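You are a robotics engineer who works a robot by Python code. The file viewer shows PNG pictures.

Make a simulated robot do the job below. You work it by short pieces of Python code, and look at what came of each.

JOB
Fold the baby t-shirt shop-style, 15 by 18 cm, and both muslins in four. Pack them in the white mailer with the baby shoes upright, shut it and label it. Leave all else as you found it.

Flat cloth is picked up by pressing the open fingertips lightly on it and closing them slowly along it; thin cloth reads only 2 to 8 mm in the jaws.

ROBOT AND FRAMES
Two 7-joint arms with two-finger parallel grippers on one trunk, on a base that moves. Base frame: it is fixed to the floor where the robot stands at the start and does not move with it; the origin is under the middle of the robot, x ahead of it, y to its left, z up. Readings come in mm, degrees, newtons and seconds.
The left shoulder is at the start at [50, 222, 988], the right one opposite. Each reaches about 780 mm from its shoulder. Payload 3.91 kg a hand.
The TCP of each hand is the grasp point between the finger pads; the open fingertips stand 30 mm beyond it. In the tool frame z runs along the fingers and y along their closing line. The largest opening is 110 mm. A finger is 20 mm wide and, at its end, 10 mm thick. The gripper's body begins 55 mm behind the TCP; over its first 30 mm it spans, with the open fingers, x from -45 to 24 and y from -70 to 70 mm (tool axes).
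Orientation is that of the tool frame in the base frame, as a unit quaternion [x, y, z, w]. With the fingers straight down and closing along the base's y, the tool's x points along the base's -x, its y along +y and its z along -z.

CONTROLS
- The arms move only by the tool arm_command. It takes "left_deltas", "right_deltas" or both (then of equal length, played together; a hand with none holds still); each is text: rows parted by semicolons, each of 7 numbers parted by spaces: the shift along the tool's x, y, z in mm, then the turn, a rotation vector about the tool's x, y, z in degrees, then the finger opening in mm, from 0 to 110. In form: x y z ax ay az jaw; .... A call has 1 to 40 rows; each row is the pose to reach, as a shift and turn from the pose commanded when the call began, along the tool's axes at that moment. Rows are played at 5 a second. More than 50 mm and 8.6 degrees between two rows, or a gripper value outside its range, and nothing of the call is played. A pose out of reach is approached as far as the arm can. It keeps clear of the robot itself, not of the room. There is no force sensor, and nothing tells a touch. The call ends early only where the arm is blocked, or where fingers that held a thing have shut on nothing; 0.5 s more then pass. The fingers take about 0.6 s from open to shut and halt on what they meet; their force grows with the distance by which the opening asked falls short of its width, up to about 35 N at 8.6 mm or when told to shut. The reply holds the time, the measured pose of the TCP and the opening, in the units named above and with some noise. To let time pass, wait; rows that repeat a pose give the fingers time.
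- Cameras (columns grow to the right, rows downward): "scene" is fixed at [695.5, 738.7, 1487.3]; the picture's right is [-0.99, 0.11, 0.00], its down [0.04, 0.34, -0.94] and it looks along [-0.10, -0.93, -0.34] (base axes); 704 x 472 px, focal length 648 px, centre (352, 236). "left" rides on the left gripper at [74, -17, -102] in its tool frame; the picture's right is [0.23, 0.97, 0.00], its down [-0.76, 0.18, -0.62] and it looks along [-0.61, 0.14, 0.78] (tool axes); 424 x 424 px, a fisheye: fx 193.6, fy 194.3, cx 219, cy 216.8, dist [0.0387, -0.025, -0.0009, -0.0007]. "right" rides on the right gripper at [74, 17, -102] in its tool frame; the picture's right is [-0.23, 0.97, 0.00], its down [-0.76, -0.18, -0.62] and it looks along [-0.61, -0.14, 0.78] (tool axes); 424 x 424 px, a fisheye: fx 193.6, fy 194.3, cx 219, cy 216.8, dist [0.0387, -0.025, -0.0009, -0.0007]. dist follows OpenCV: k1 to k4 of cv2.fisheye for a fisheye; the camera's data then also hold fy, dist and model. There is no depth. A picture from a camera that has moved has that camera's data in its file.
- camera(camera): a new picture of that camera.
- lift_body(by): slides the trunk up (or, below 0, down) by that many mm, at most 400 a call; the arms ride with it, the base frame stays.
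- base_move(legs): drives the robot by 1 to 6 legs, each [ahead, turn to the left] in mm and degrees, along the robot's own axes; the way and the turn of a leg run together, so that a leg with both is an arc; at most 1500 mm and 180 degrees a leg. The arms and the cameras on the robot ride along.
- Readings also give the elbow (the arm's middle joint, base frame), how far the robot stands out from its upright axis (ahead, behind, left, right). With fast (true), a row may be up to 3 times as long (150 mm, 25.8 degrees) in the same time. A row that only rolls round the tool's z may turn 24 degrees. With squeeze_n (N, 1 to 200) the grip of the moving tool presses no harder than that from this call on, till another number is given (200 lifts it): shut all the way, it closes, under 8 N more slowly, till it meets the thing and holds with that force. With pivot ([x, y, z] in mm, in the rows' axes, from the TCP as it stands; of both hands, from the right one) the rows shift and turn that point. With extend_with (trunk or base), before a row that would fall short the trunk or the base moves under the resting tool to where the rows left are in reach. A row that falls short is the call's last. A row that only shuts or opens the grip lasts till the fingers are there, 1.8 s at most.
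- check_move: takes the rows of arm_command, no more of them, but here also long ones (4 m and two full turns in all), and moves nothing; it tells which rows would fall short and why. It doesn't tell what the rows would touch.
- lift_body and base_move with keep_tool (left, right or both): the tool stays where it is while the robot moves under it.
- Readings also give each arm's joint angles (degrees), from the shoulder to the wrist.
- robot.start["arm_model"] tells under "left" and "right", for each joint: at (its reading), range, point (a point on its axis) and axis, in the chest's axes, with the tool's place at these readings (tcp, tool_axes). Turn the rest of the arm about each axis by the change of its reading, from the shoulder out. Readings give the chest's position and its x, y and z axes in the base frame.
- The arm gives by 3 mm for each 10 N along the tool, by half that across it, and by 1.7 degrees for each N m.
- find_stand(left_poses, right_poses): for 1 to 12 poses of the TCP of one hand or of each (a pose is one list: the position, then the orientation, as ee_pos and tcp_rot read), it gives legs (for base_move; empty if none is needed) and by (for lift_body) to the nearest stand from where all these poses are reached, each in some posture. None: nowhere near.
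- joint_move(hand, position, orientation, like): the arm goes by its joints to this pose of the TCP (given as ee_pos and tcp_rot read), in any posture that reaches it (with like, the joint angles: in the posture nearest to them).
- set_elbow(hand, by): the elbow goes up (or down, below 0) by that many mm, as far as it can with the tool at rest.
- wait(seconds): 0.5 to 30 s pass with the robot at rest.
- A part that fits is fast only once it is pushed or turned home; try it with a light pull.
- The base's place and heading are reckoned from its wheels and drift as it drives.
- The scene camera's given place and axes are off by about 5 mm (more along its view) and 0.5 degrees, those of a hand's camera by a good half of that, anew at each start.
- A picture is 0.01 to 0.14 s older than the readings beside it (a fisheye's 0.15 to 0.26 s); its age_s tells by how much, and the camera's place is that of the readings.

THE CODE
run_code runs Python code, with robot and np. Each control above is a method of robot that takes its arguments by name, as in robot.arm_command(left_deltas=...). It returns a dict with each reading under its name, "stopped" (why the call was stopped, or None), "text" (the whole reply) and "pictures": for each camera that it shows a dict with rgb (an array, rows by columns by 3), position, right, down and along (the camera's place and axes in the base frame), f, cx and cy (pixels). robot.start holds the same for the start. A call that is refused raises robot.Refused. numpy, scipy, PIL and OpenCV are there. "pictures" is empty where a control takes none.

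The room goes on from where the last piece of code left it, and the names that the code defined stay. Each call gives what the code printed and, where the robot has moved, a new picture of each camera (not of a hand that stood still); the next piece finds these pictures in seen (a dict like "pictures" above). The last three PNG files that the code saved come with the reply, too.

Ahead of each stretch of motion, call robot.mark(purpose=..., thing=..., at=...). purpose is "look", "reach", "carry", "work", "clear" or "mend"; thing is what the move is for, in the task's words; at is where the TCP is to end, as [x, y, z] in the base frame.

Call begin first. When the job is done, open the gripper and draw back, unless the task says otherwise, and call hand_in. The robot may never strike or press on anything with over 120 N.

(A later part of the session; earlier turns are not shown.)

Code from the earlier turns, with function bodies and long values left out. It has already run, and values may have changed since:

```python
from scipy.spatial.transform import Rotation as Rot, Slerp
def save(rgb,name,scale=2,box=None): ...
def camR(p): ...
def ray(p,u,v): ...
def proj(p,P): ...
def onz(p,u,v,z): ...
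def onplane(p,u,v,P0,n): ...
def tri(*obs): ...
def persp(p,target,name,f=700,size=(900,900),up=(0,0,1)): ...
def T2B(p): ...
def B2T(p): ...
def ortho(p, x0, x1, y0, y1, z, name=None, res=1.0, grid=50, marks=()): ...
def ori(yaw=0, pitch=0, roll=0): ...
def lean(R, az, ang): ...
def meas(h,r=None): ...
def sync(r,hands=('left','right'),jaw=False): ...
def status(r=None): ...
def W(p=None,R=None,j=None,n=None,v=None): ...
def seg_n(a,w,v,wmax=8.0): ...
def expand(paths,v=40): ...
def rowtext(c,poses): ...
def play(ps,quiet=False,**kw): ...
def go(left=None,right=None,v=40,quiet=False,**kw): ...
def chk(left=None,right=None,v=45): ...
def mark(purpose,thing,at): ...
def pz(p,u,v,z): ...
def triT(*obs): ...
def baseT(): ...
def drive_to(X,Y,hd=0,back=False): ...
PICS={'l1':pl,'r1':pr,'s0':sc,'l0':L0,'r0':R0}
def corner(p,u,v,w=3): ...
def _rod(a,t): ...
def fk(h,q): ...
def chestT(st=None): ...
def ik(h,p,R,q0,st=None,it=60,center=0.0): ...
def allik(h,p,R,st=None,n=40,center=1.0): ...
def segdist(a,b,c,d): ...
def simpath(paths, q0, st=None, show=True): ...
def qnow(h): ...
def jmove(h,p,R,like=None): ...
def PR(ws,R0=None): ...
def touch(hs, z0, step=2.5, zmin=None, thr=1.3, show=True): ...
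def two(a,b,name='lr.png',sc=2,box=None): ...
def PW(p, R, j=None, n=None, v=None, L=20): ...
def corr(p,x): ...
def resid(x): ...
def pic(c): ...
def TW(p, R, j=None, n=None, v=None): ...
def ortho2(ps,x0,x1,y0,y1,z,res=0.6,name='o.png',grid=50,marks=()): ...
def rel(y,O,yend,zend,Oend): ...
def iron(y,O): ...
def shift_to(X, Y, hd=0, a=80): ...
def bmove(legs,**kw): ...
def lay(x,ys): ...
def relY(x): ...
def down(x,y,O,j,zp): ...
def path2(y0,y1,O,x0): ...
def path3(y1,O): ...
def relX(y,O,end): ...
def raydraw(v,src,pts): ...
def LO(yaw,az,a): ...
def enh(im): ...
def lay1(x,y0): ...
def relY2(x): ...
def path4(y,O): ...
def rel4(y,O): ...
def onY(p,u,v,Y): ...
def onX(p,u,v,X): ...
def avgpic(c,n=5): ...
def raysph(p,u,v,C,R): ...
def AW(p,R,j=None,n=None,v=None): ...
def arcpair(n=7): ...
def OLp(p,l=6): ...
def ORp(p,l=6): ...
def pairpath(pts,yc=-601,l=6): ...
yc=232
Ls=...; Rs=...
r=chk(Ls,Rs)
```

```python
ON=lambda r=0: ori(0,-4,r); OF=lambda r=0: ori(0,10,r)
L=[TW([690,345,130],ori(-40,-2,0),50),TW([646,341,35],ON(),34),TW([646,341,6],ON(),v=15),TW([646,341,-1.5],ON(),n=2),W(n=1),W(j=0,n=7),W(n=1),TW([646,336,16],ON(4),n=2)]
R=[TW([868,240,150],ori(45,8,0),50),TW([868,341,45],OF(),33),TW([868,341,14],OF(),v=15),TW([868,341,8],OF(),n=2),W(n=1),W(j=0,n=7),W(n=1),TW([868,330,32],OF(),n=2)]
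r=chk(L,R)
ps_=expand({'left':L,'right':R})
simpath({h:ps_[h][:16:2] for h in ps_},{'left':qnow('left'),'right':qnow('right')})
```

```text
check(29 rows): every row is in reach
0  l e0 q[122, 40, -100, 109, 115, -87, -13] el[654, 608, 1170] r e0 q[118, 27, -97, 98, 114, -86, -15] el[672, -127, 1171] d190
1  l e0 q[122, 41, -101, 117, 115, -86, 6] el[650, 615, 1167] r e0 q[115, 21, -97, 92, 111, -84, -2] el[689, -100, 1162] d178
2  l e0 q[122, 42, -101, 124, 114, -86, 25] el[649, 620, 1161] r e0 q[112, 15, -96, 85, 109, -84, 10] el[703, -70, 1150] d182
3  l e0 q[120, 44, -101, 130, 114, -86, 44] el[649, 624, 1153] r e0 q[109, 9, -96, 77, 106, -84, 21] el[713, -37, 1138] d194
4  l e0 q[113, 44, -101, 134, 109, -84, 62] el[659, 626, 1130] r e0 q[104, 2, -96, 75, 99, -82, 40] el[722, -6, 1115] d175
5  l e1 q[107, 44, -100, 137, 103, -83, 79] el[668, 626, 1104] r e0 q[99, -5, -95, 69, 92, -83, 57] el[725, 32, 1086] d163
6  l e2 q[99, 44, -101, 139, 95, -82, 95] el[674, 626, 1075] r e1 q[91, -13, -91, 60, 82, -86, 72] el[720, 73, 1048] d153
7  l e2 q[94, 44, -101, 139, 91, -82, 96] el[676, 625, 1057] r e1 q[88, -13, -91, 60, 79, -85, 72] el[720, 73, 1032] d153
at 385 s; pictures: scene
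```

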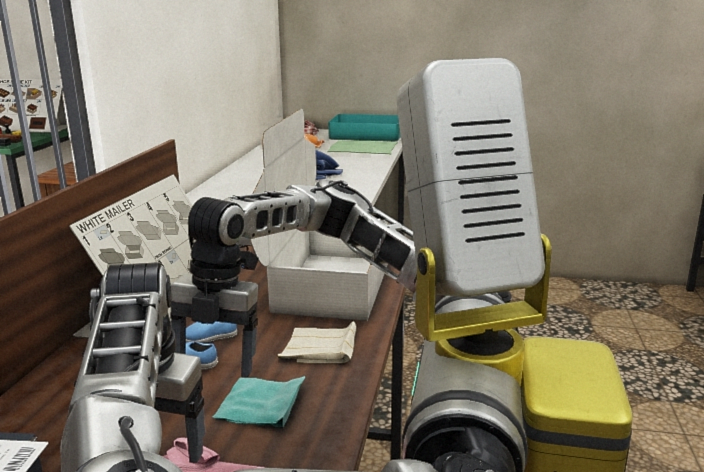

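```python
OF=lambda r=0: ori(0,7,r)
R=[TW([868,240,150],ori(45,6,0),50),TW([868,341,45],OF(),33),TW([868,341,14],OF(),v=15),TW([868,341,8],OF(),n=2),W(n=1),W(j=0,n=7),W(n=1),TW([868,330,32],OF(),n=2)]
r=chk(L,R)
if 'every row' in r['text']:
    mark('work','t-shirt',[646,341,812])
    go(L,R)
    pl=pic('left'); pr=pic('right'); two(pl,pr,'a.png',2)
```

```text
check(29 rows): every row is in reach
left T [648.1 333.4 826.6] err [ 0.  -0.5 -1.3] rot err 0.2 jaw 4.5 q [112.6, 33.5, -118.5, 137.3, 97.2, -69.3, 97.9] elb [ 688.  582. 1132.]
right T [863.4 330.6 842.2] err [-1.   0.6 -1.6] rot err 0.3 jaw 2.1 q [98.6, -13.1, -105.9, 59.2, 100.1, -76.8, 69.4] elb [ 718.   74. 1079.]
t 398.3 base [386.6 218.1] hd -1.5 chest z 1042.0 stopped None
at 398 s; pictures: scene, right, left, a.png
```

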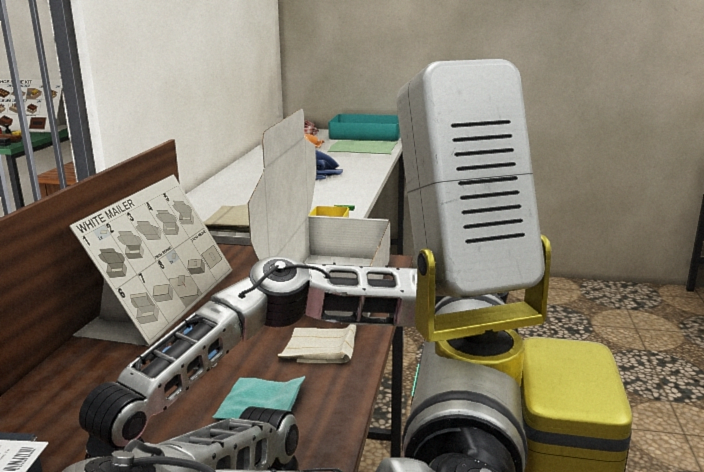

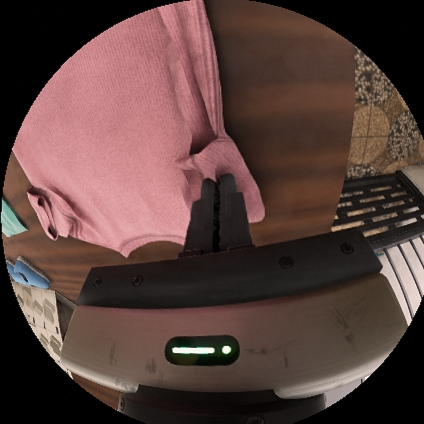

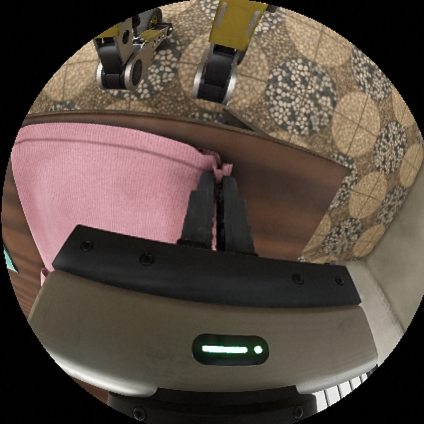

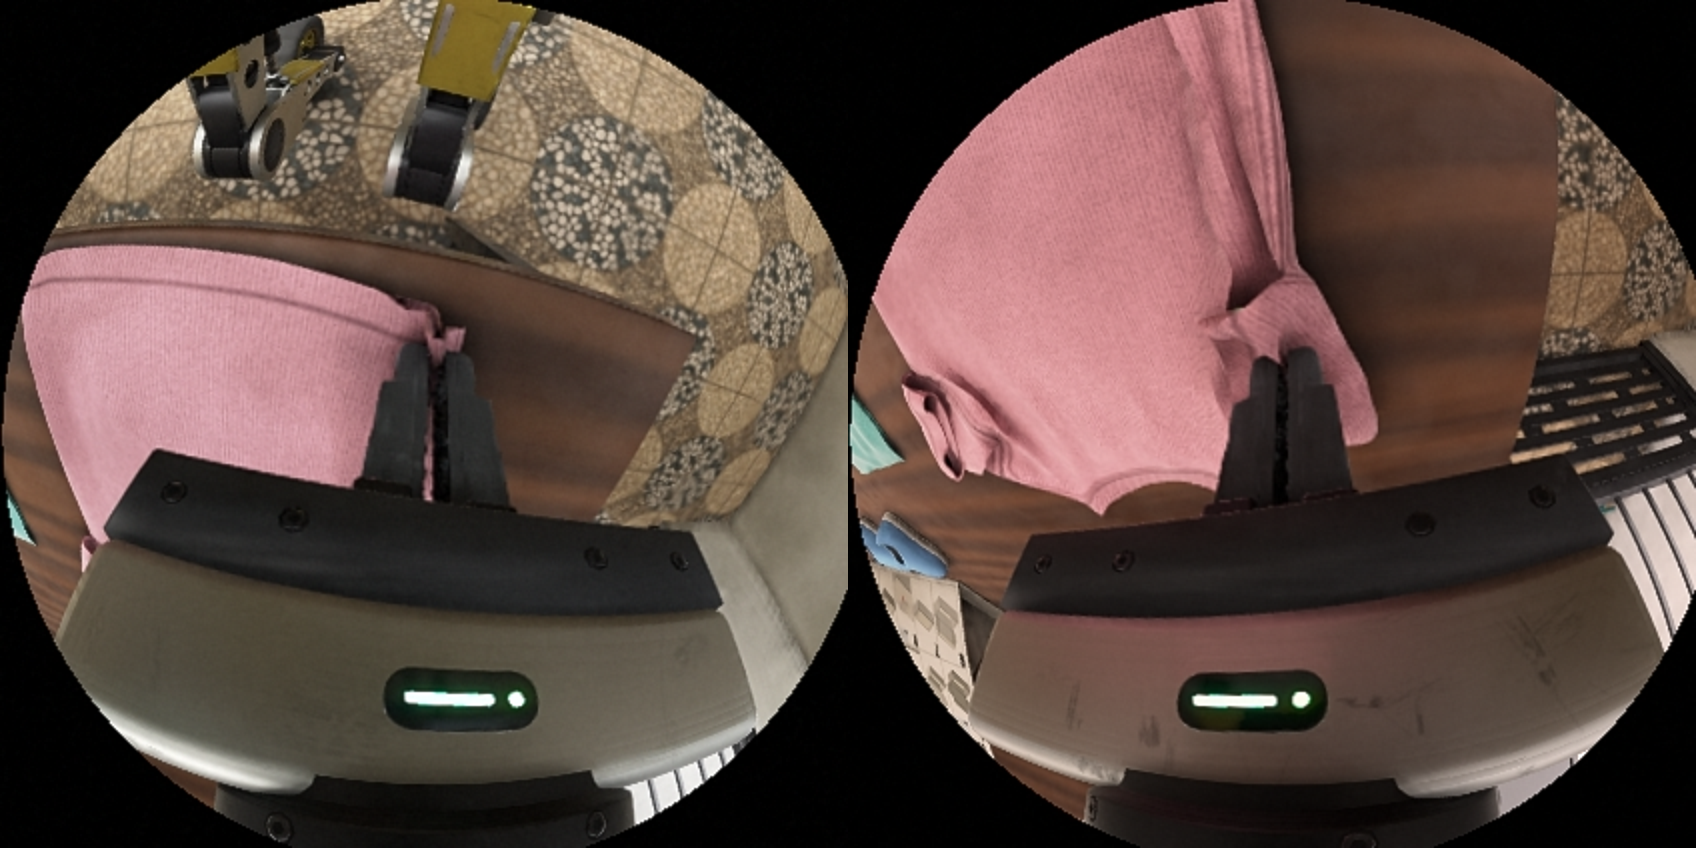

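```python
L=[TW([646,326,34],ON(12),n=2),TW([646,307,34],ON(22),n=2),TW([646,296,20],ON(30),n=2)]
R=[TW([868,305,66],OF(5),n=2),TW([868,262,60],OF(10),n=2),TW([868,232,26],OF(12),n=2)]
r=chk(L,R)
if 'every row' in r['text']:
    mark('work','t-shirt',L[-1]['p'])
    go(L,R,v=25)
    pl=pic('left'); pr=pic('right'); two(pl,pr,'a.png',2)
    ortho2([pl,pr],570,1030,100,420,790,res=0.55,grid=50)
```

```text
check(6 rows): every row is in reach
left T [647.6 281.3 826.6] err [-0.2  0.3 -1.3] rot err 0.5 jaw 4.5 q [111.5, 1.8, -117.2, 118.1, 111.7, -84.8, 104.2] elb [ 723.  424. 1144.]
right T [863.  226.6 835.4] err [-1.5  0.9 -1.7] rot err 0.1 jaw 2.1 q [97.9, 14.9, -104.8, 87.3, 96.0, -63.9, 69.2] elb [ 722.  -70. 1078.]
t 400.0 base [386.6 218.1] hd -1.5 chest z 1043.1 stopped None
at 400 s; pictures: scene, right, left, a.png, o.png
```

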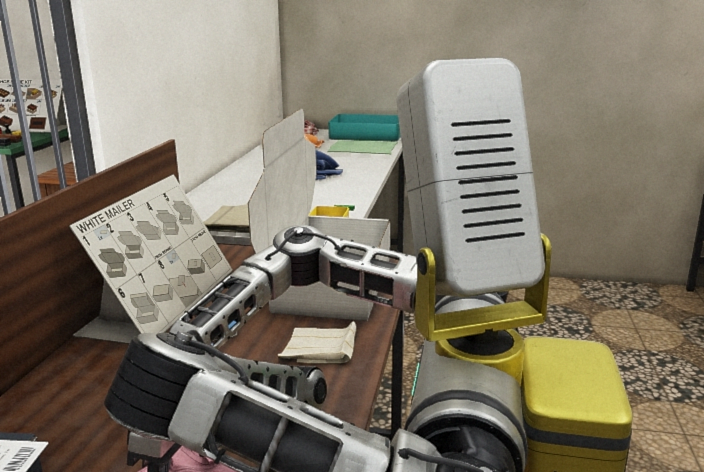

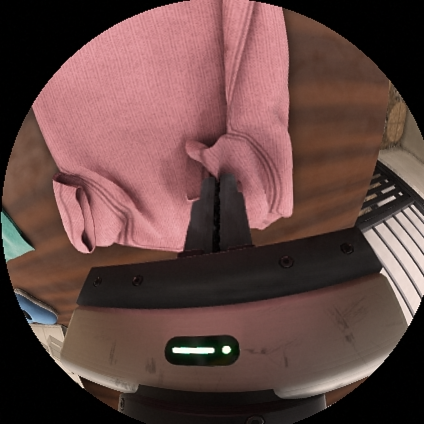

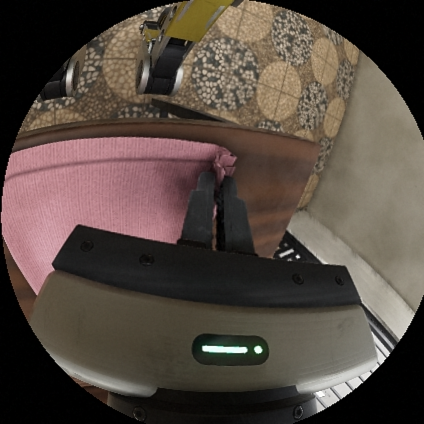

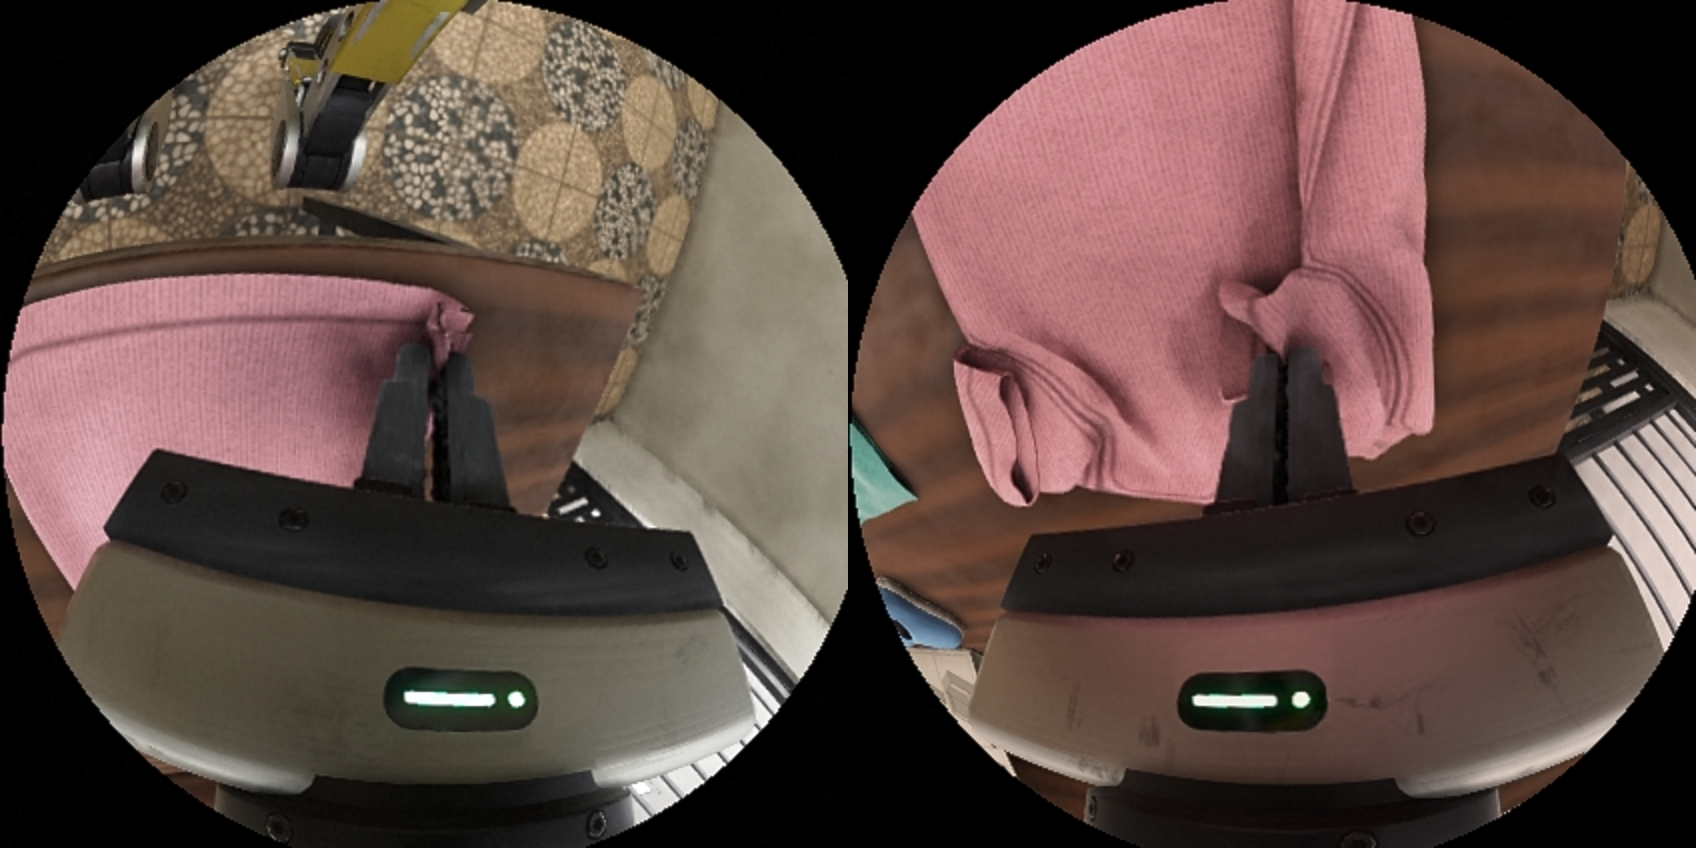

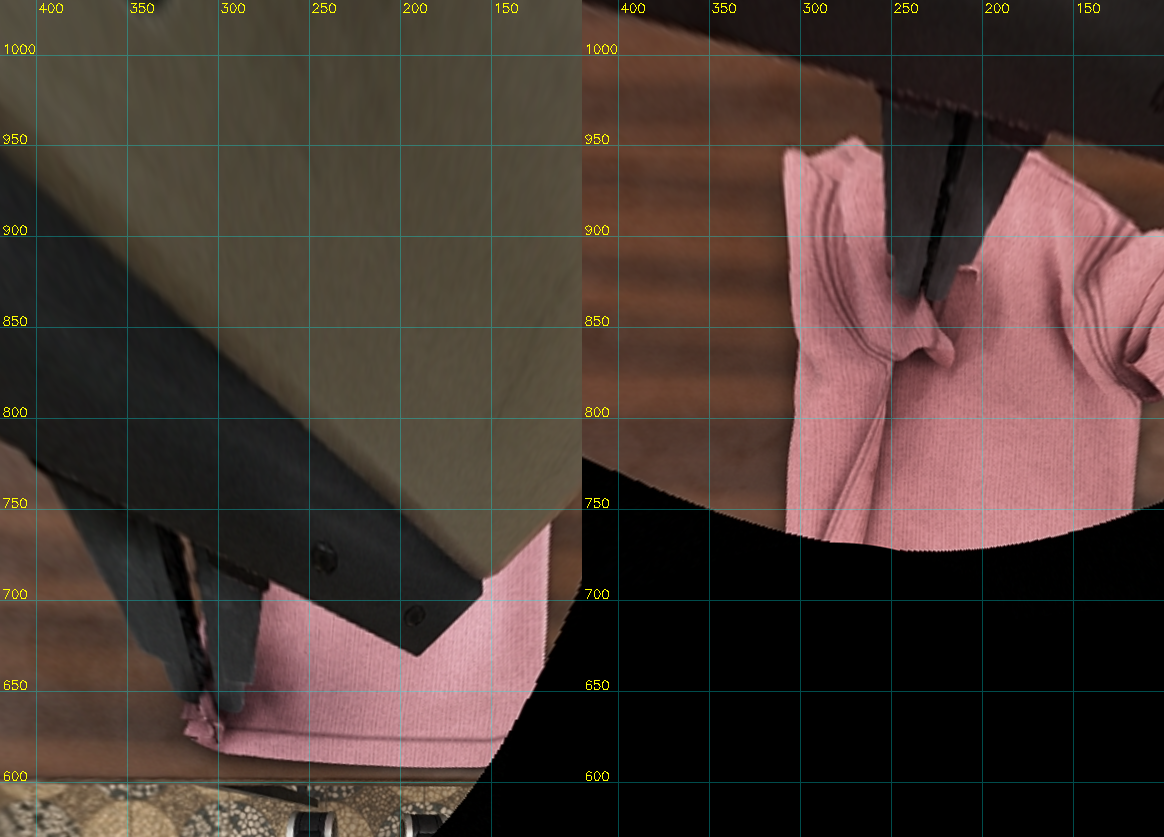

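```python
L=[TW([646,298,13],ON(30),n=1),TW([646,288,15],ON(16),26,n=2),TW([646,272,11],ON(2),30,n=2),TW([646,252,10],ON(0),30,n=2),TW([646,246,45],ON(0),30,n=1),TW([680,215,150],ON(0),90)]
R=[TW([868,231,14],OF(10),n=1),TW([868,222,13],OF(4),22,n=2),TW([868,216,16],OF(0),30,n=2),TW([868,214,30],OF(0),30,n=2),TW([868,210,60],OF(0),40,n=1),TW([900,190,170],OF(0),90)]
r=chk(L,R)
if 'every row' in r['text']:
    mark('work','t-shirt',L[3]['p'])
    go(L,R,v=35)
    pl=avgpic('left',3); pr=avgpic('right',3); PICS['l29']=pl;PICS['r29']=pr
    ortho2([pl,pr],570,1030,20,380,790,res=0.5,grid=50)
```

```text
check(11 rows): every row is in reach
left T [681.9 215.  961.1] err [-0.2  0.  -0.8] rot err 0.4 jaw 89.8 q [119.4, 17.3, -96.4, 113.6, 121.1, -81.3, 93.2] elb [ 698.  502. 1183.]
right T [895.4 190.3 980.6] err [-0.9  0.3 -1.2] rot err 0.3 jaw 90.4 q [112.4, 10.3, -99.8, 71.7, 106.9, -88.1, 58.4] elb [ 707.  -46. 1152.]
t 403.2 base [386.6 218.1] hd -1.5 chest z 1042.8 stopped None
at 403 s; pictures: scene, right, left, o.png
```

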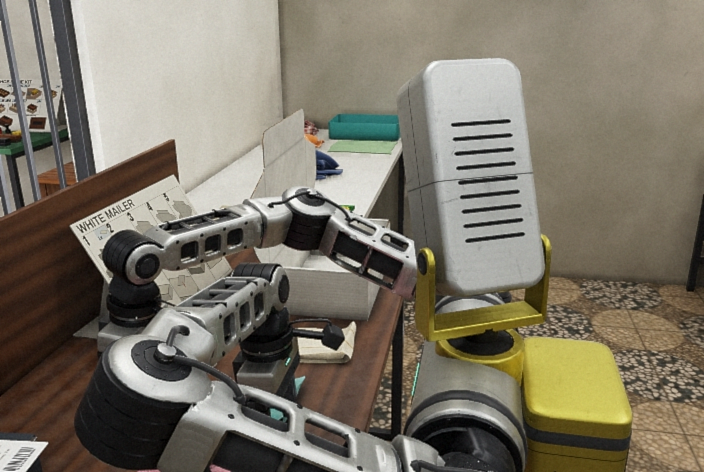

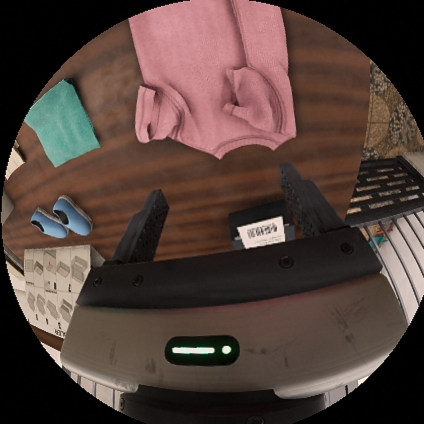

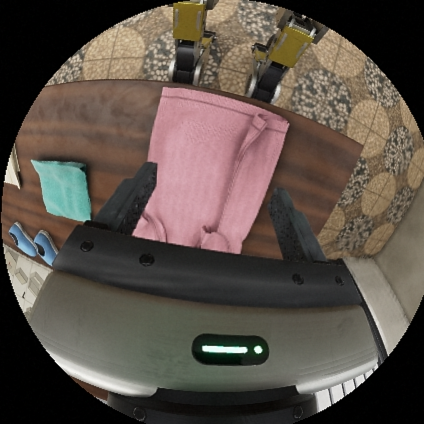

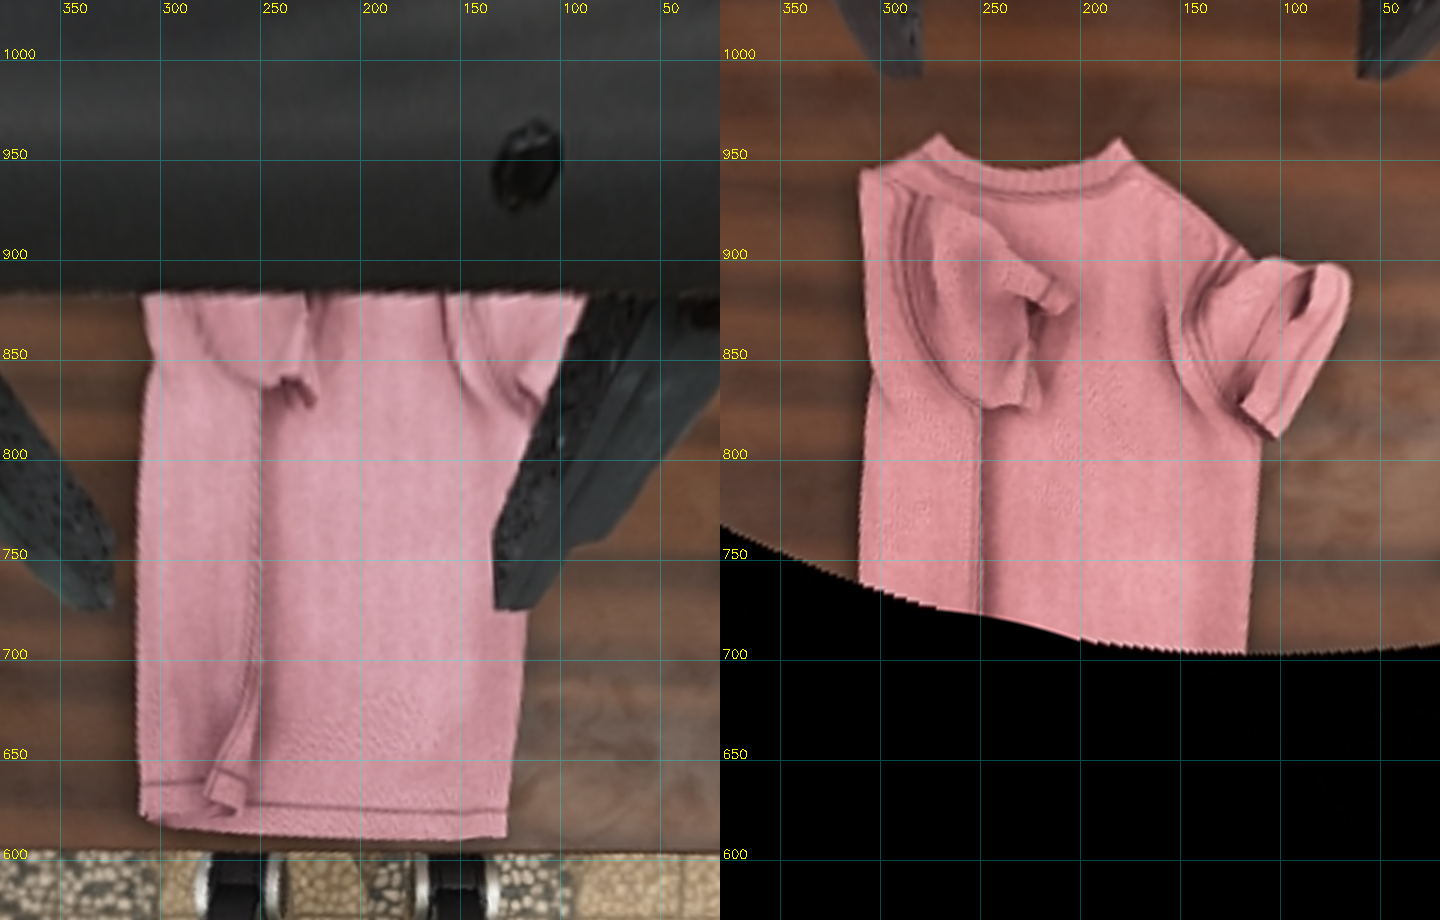

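```python
OFy=lambda y,r=0: Rot.from_euler('z',y,degrees=True)*ori(0,3,r)
L=[TW([638,148,35],ON(),34),TW([638,148,6],ON(),v=15),TW([638,148,-1.5],ON(),n=2),W(n=1),W(j=0,n=7),W(n=1),TW([638,153,16],ON(-4),n=2)]
R=[TW([860,90,45],OFy(-18),44),TW([860,90,12],OFy(-18),v=15),TW([860,90,4],OFy(-18),n=2),W(n=1),W(j=0,n=7),W(n=1),TW([860,102,32],OFy(-12),n=2)]
r=chk(L,R)
ps_=expand({'left':L,'right':R})
simpath({h:ps_[h][:9:2] for h in ps_},{'left':qnow('left'),'right':qnow('right')})
if 'every row' in r['text']:
    mark('work','t-shirt',[638,148,812])
    go(L,R)
    pl=pic('left'); pr=pic('right'); two(pl,pr,'a.png',2)
```

```text
check(20 rows): every row is in reach
0  l e0 q[113, 15, -94, 115, 115, -82, 99] el[715, 488, 1157] r e0 q[111, 14, -102, 77, 106, -86, 63] el[705, -67, 1145] d168
1  l e0 q[107, 8, -96, 115, 108, -79, 105] el[729, 454, 1127] r e0 q[105, 23, -101, 87, 100, -84, 72] el[702, -110, 1113] d182
2  l e0 q[99, 2, -98, 113, 99, -78, 111] el[738, 419, 1087] r e0 q[98, 31, -100, 94, 94, -83, 79] el[692, -147, 1077] d194
3  l e0 q[95, 1, -99, 112, 95, -78, 111] el[740, 419, 1067] r e0 q[94, 31, -99, 94, 90, -82, 80] el[694, -147, 1060] d195
4  l e0 q[93, 1, -99, 112, 93, -79, 111] el[741, 419, 1053] r e0 q[92, 31, -99, 94, 88, -82, 80] el[694, -147, 1049] d195
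left T [639.1 154.5 826.6] err [-0.9 -0.6 -1.3] rot err 0.4 jaw 5.9 q [109.2, 1.3, -109.7, 116.0, 102.9, -60.0, 109.1] elb [ 727.  420. 1134.]
right T [857.8 102.6 842.9] err [-0.7  0.3 -1.1] rot err 0.1 jaw 3.5 q [102.8, 27.5, -109.2, 93.6, 97.8, -75.5, 74.2] elb [ 696. -133. 1097.]
t 413.2 base [386.6 218.1] hd -1.5 chest z 1043.0 stopped None
at 413 s; pictures: scene, right, left, a.png
```

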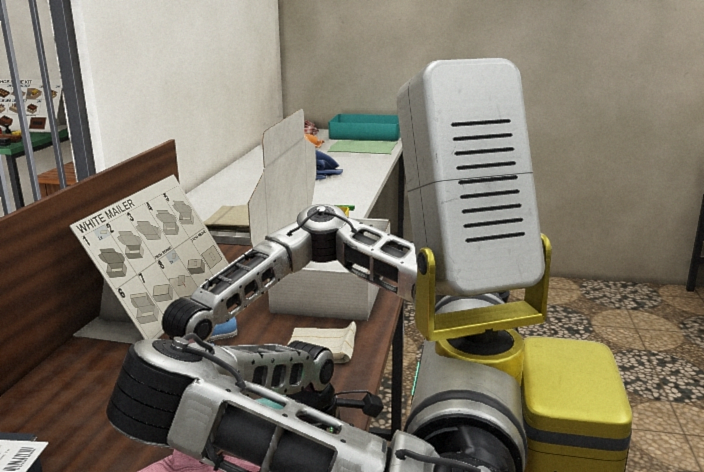

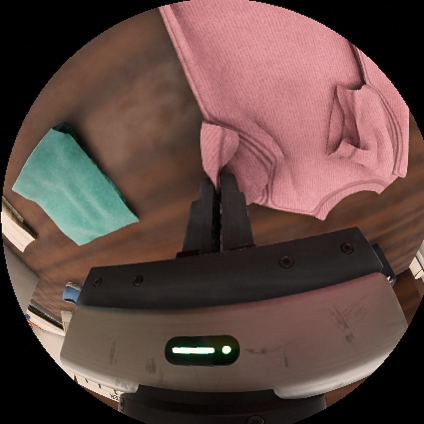

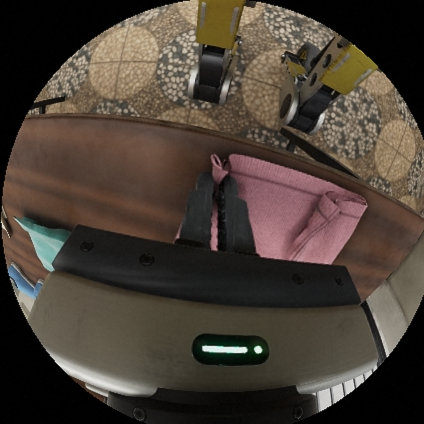

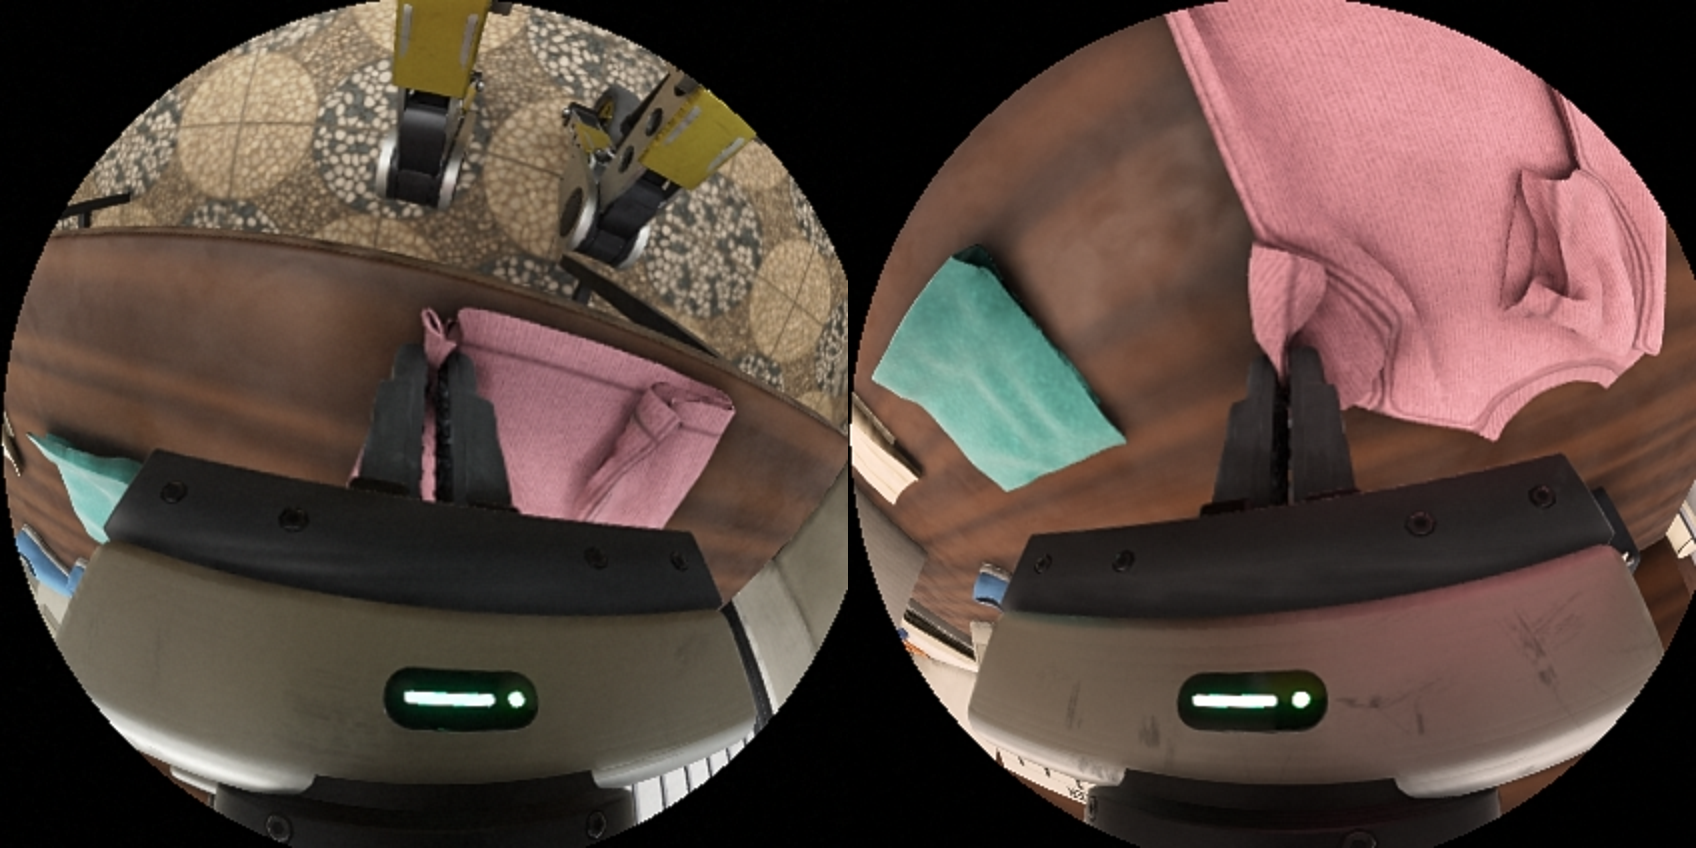

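```python
L=[TW([638,161,31],ON(-12),n=2),TW([638,177,31],ON(-22),n=2),TW([638,186,20],ON(-30),n=2)]
R=[TW([860,130,60],OFy(-5,-5),n=2),TW([860,175,58],OFy(4,-12),n=2),TW([860,210,30],OFy(10,-18),n=2)]
r=chk(L,R)
if 'every row' in r['text']:
    mark('work','t-shirt',L[-1]['p'])
    go(L,R,v=25)
    pl=pic('left'); pr=pic('right'); two(pl,pr,'a.png',2)
    ortho2([pl,pr],570,1030,60,380,790,res=0.55,grid=50)
```

```text
check(6 rows): every row is in reach
left T [639.1 201.1 826.4] err [-0.7  0.1 -1.5] rot err 0.4 jaw 5.8 q [103.9, 28.1, -115.9, 135.6, 77.0, -38.1, 112.8] elb [ 711.  557. 1100.]
right T [856.1 219.7 839.6] err [-0.9  0.8 -0.9] rot err 0.3 jaw 3.5 q [102.5, -3.2, -112.1, 73.7, 97.6, -86.7, 62.6] elb [ 723.   22. 1101.]
t 414.9 base [386.6 218.1] hd -1.5 chest z 1043.9 stopped None
at 415 s; pictures: scene, right, left, a.png, o.png
```

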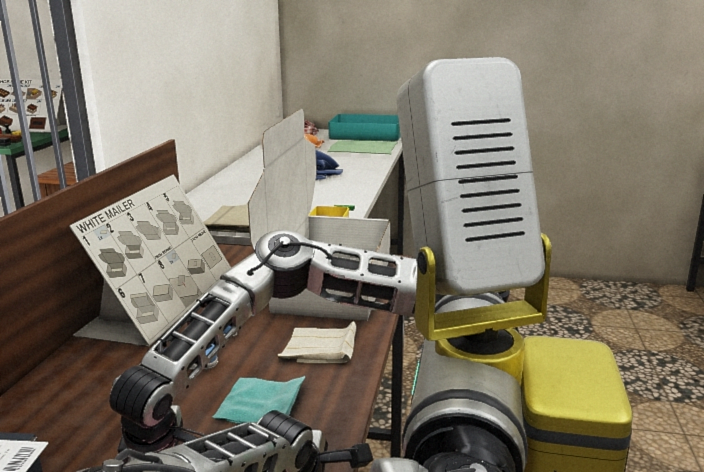

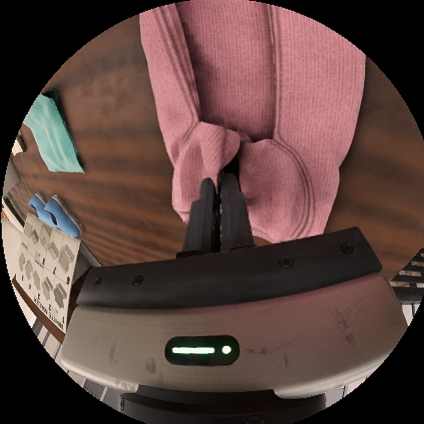

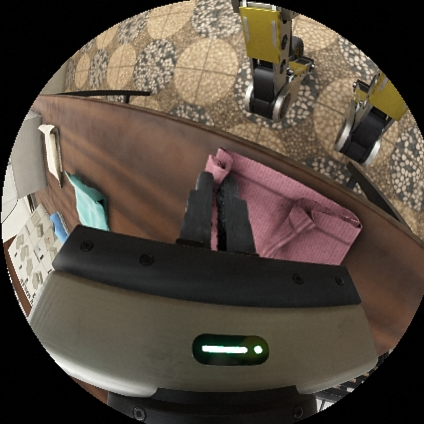

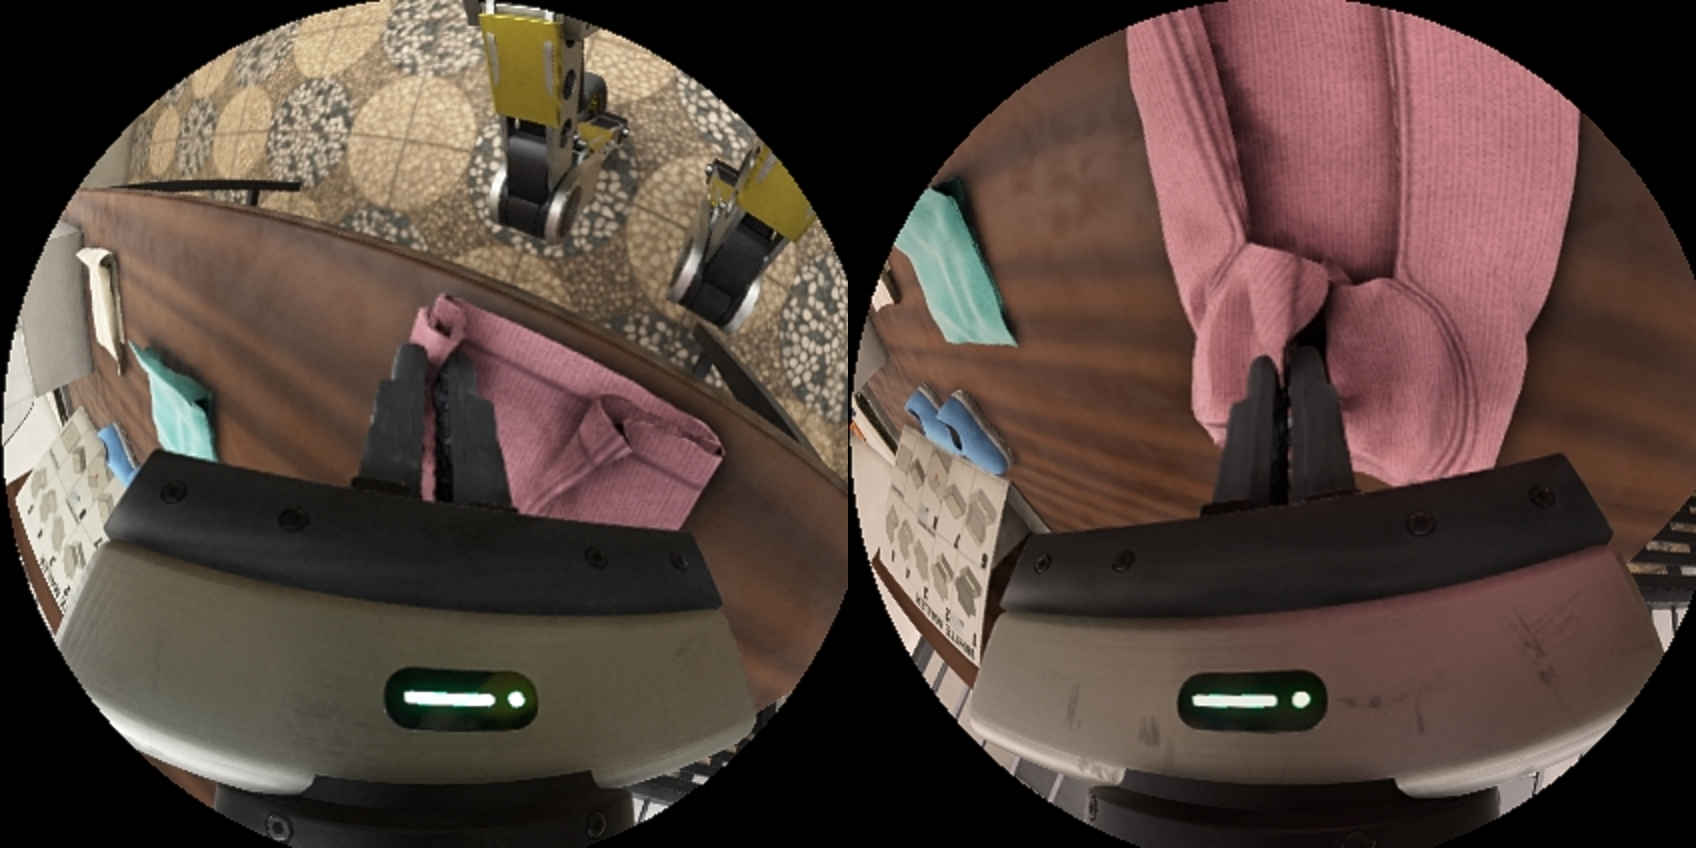

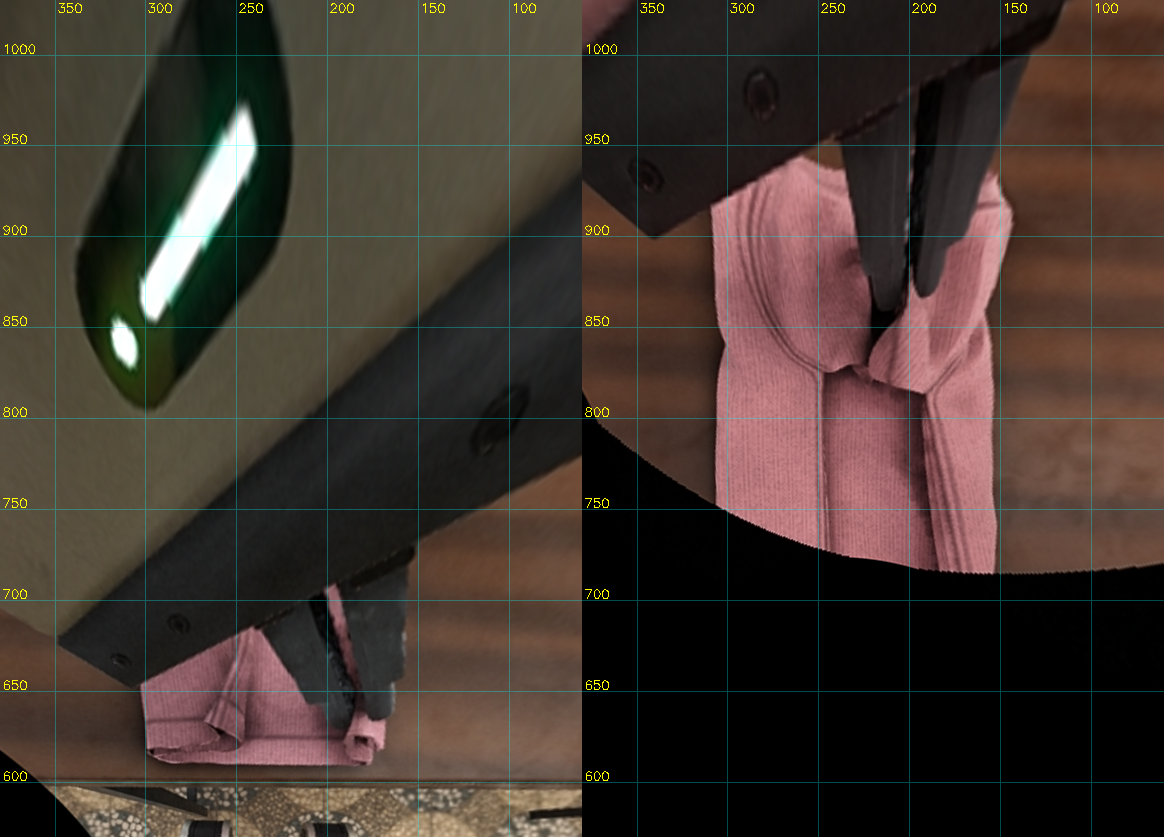

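```python
L=[TW([638,185,13],ON(-30),n=1),TW([638,195,15],ON(-16),26,n=2),TW([638,208,11],ON(-2),30,n=2),TW([638,224,10],ON(0),30,n=2),TW([638,230,45],ON(0),30,n=1),TW([700,300,150],ori(-40,0,0),70),TW([790,325,190],OLp(3),90)]
R=[TW([862,221,20],OFy(10,-18),n=1),TW([862,231,20],OFy(10,-8),26,n=2),TW([862,242,17],OFy(10,0),32,n=2),TW([862,254,16],OFy(10,0),32,n=2),TW([862,256,55],OFy(12,0),36,n=1),TW([870,170,170],ori(50,3,0),70),TW([830,135,190],ORp(3),90)]
r=chk(L,R)
if 'every row' in r['text']:
    mark('work','t-shirt',L[3]['p'])
    go(L,R,v=35)
    pl=avgpic('left',3); pr=avgpic('right',3); PICS['l30']=pl;PICS['r30']=pr
    ortho2([pl,pr],570,1030,60,400,790,res=0.5,grid=50)
```

```text
check(21 rows): every row is in reach
left T [ 789.2  328.1 1000.1] err [ 0.8 -0.1 -1.7] rot err 0.5 jaw 89.6 q [114.8, 39.9, -91.8, 107.6, 111.8, -91.0, -20.4] elb [ 666.  609. 1143.]
right T [ 827.8  131.8 1000.2] err [-0.6 -0.  -1.6] rot err 0.6 jaw 89.6 q [109.6, 28.9, -88.2, 94.0, 107.8, -93.0, -25.0] elb [ 683. -138. 1134.]
t 419.9 base [386.6 218.1] hd -1.5 chest z 1042.5 stopped None
at 420 s; pictures: scene, right, left, o.png
```

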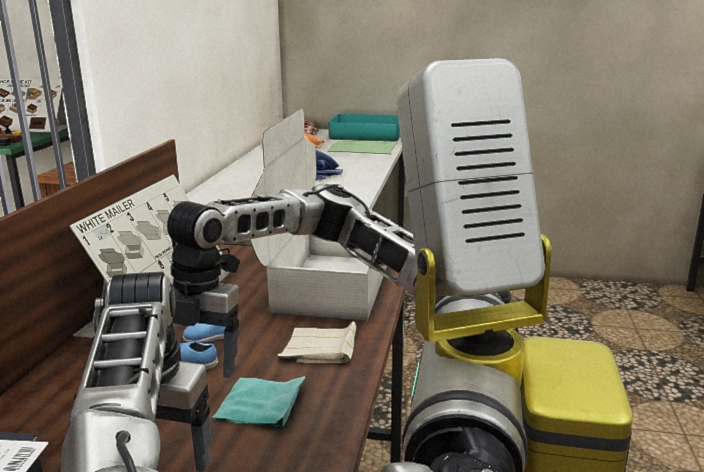

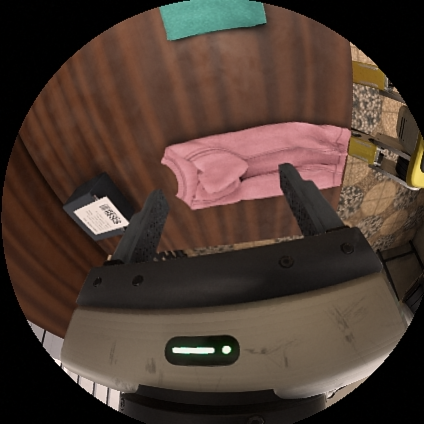

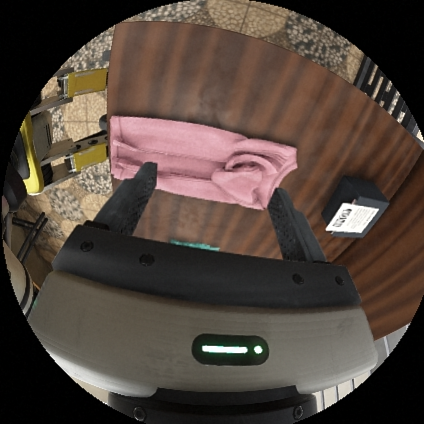

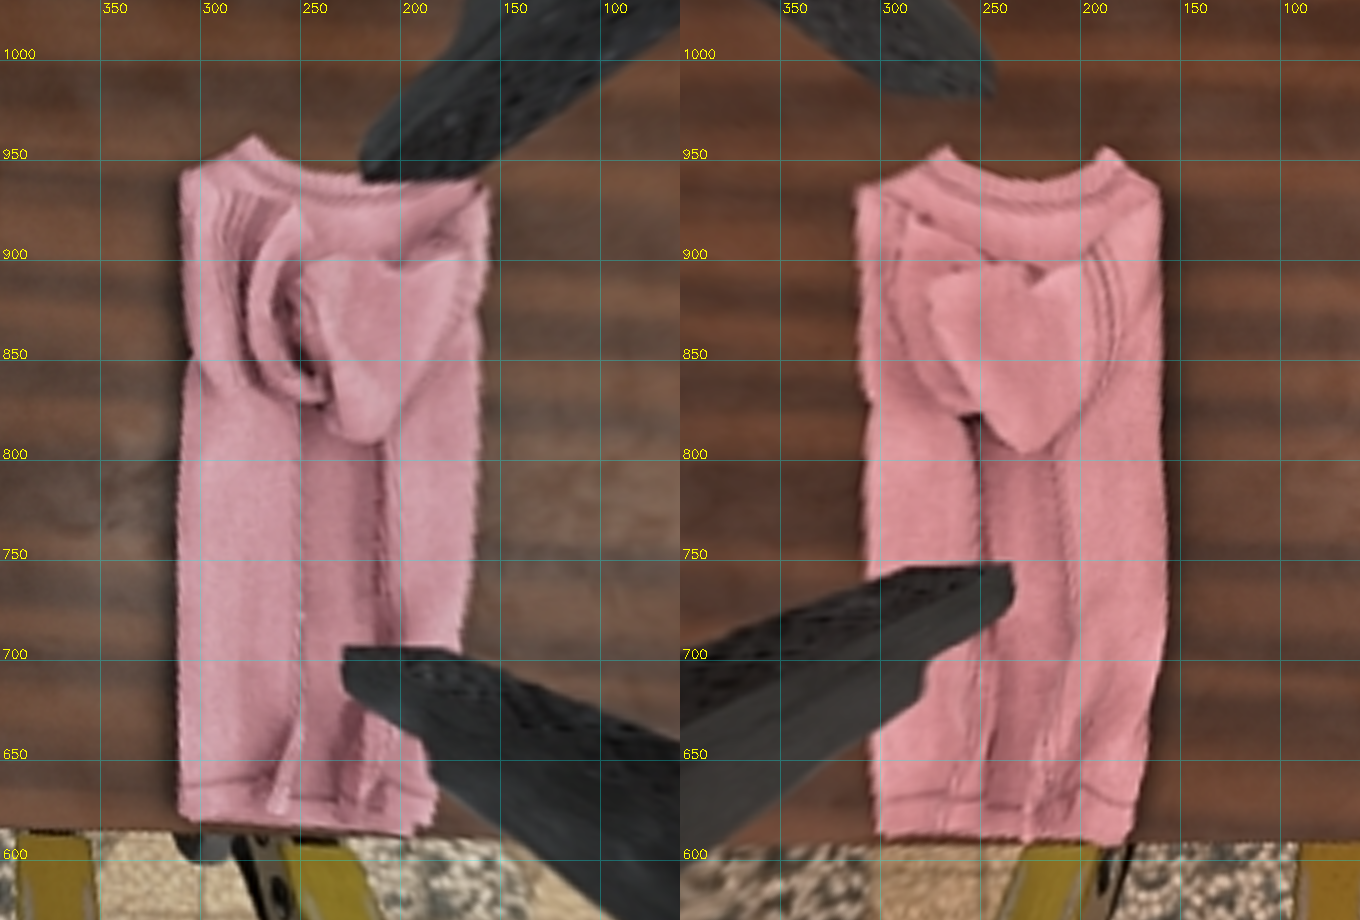

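```python
yc=234
Ls,Rs=pairpath([(912,45,4,0,108,dict(j=44)),(912,9,4,0,108,dict(v=18)),(912,1,4,0,108,dict(n=2)),(912,1,4,0,108,dict(n=1)),(912,1,4,0,108,dict(j=0,n=8)),(912,1,4,0,108,dict(n=1)),(945,14,6,0,110,dict(v=17))],yc,l=8)
r=chk(Ls,Rs)
if 'every row' in r['text']:
    mark('work','t-shirt',[912,yc,812])
    go(Ls,Rs)
    pl=pic('left'); pr=pic('right'); two(pl,pr,'a.png',2)
    ortho2([pl,pr],600,1030,100,370,790,res=0.55,grid=50)
```

```text
check(22 rows): every row is in reach
left T [941.2 291.8 823.8] err [-0.7 -1.3 -1.7] rot err 0.4 jaw 6.1 q [92.7, 22.5, -100.8, 72.7, 96.1, -71.5, -40.0] elb [ 727.  527. 1052.]
right T [940.7 176.2 824.4] err [-1.2  1.4 -1.1] rot err 0.2 jaw 3.0 q [89.9, 13.0, -96.2, 65.4, 93.1, -74.4, -39.8] elb [ 725.  -61. 1039.]
t 429.8 base [386.6 218.1] hd -1.5 chest z 1042.1 stopped None
at 430 s; pictures: scene, right, left, a.png, o.png
```

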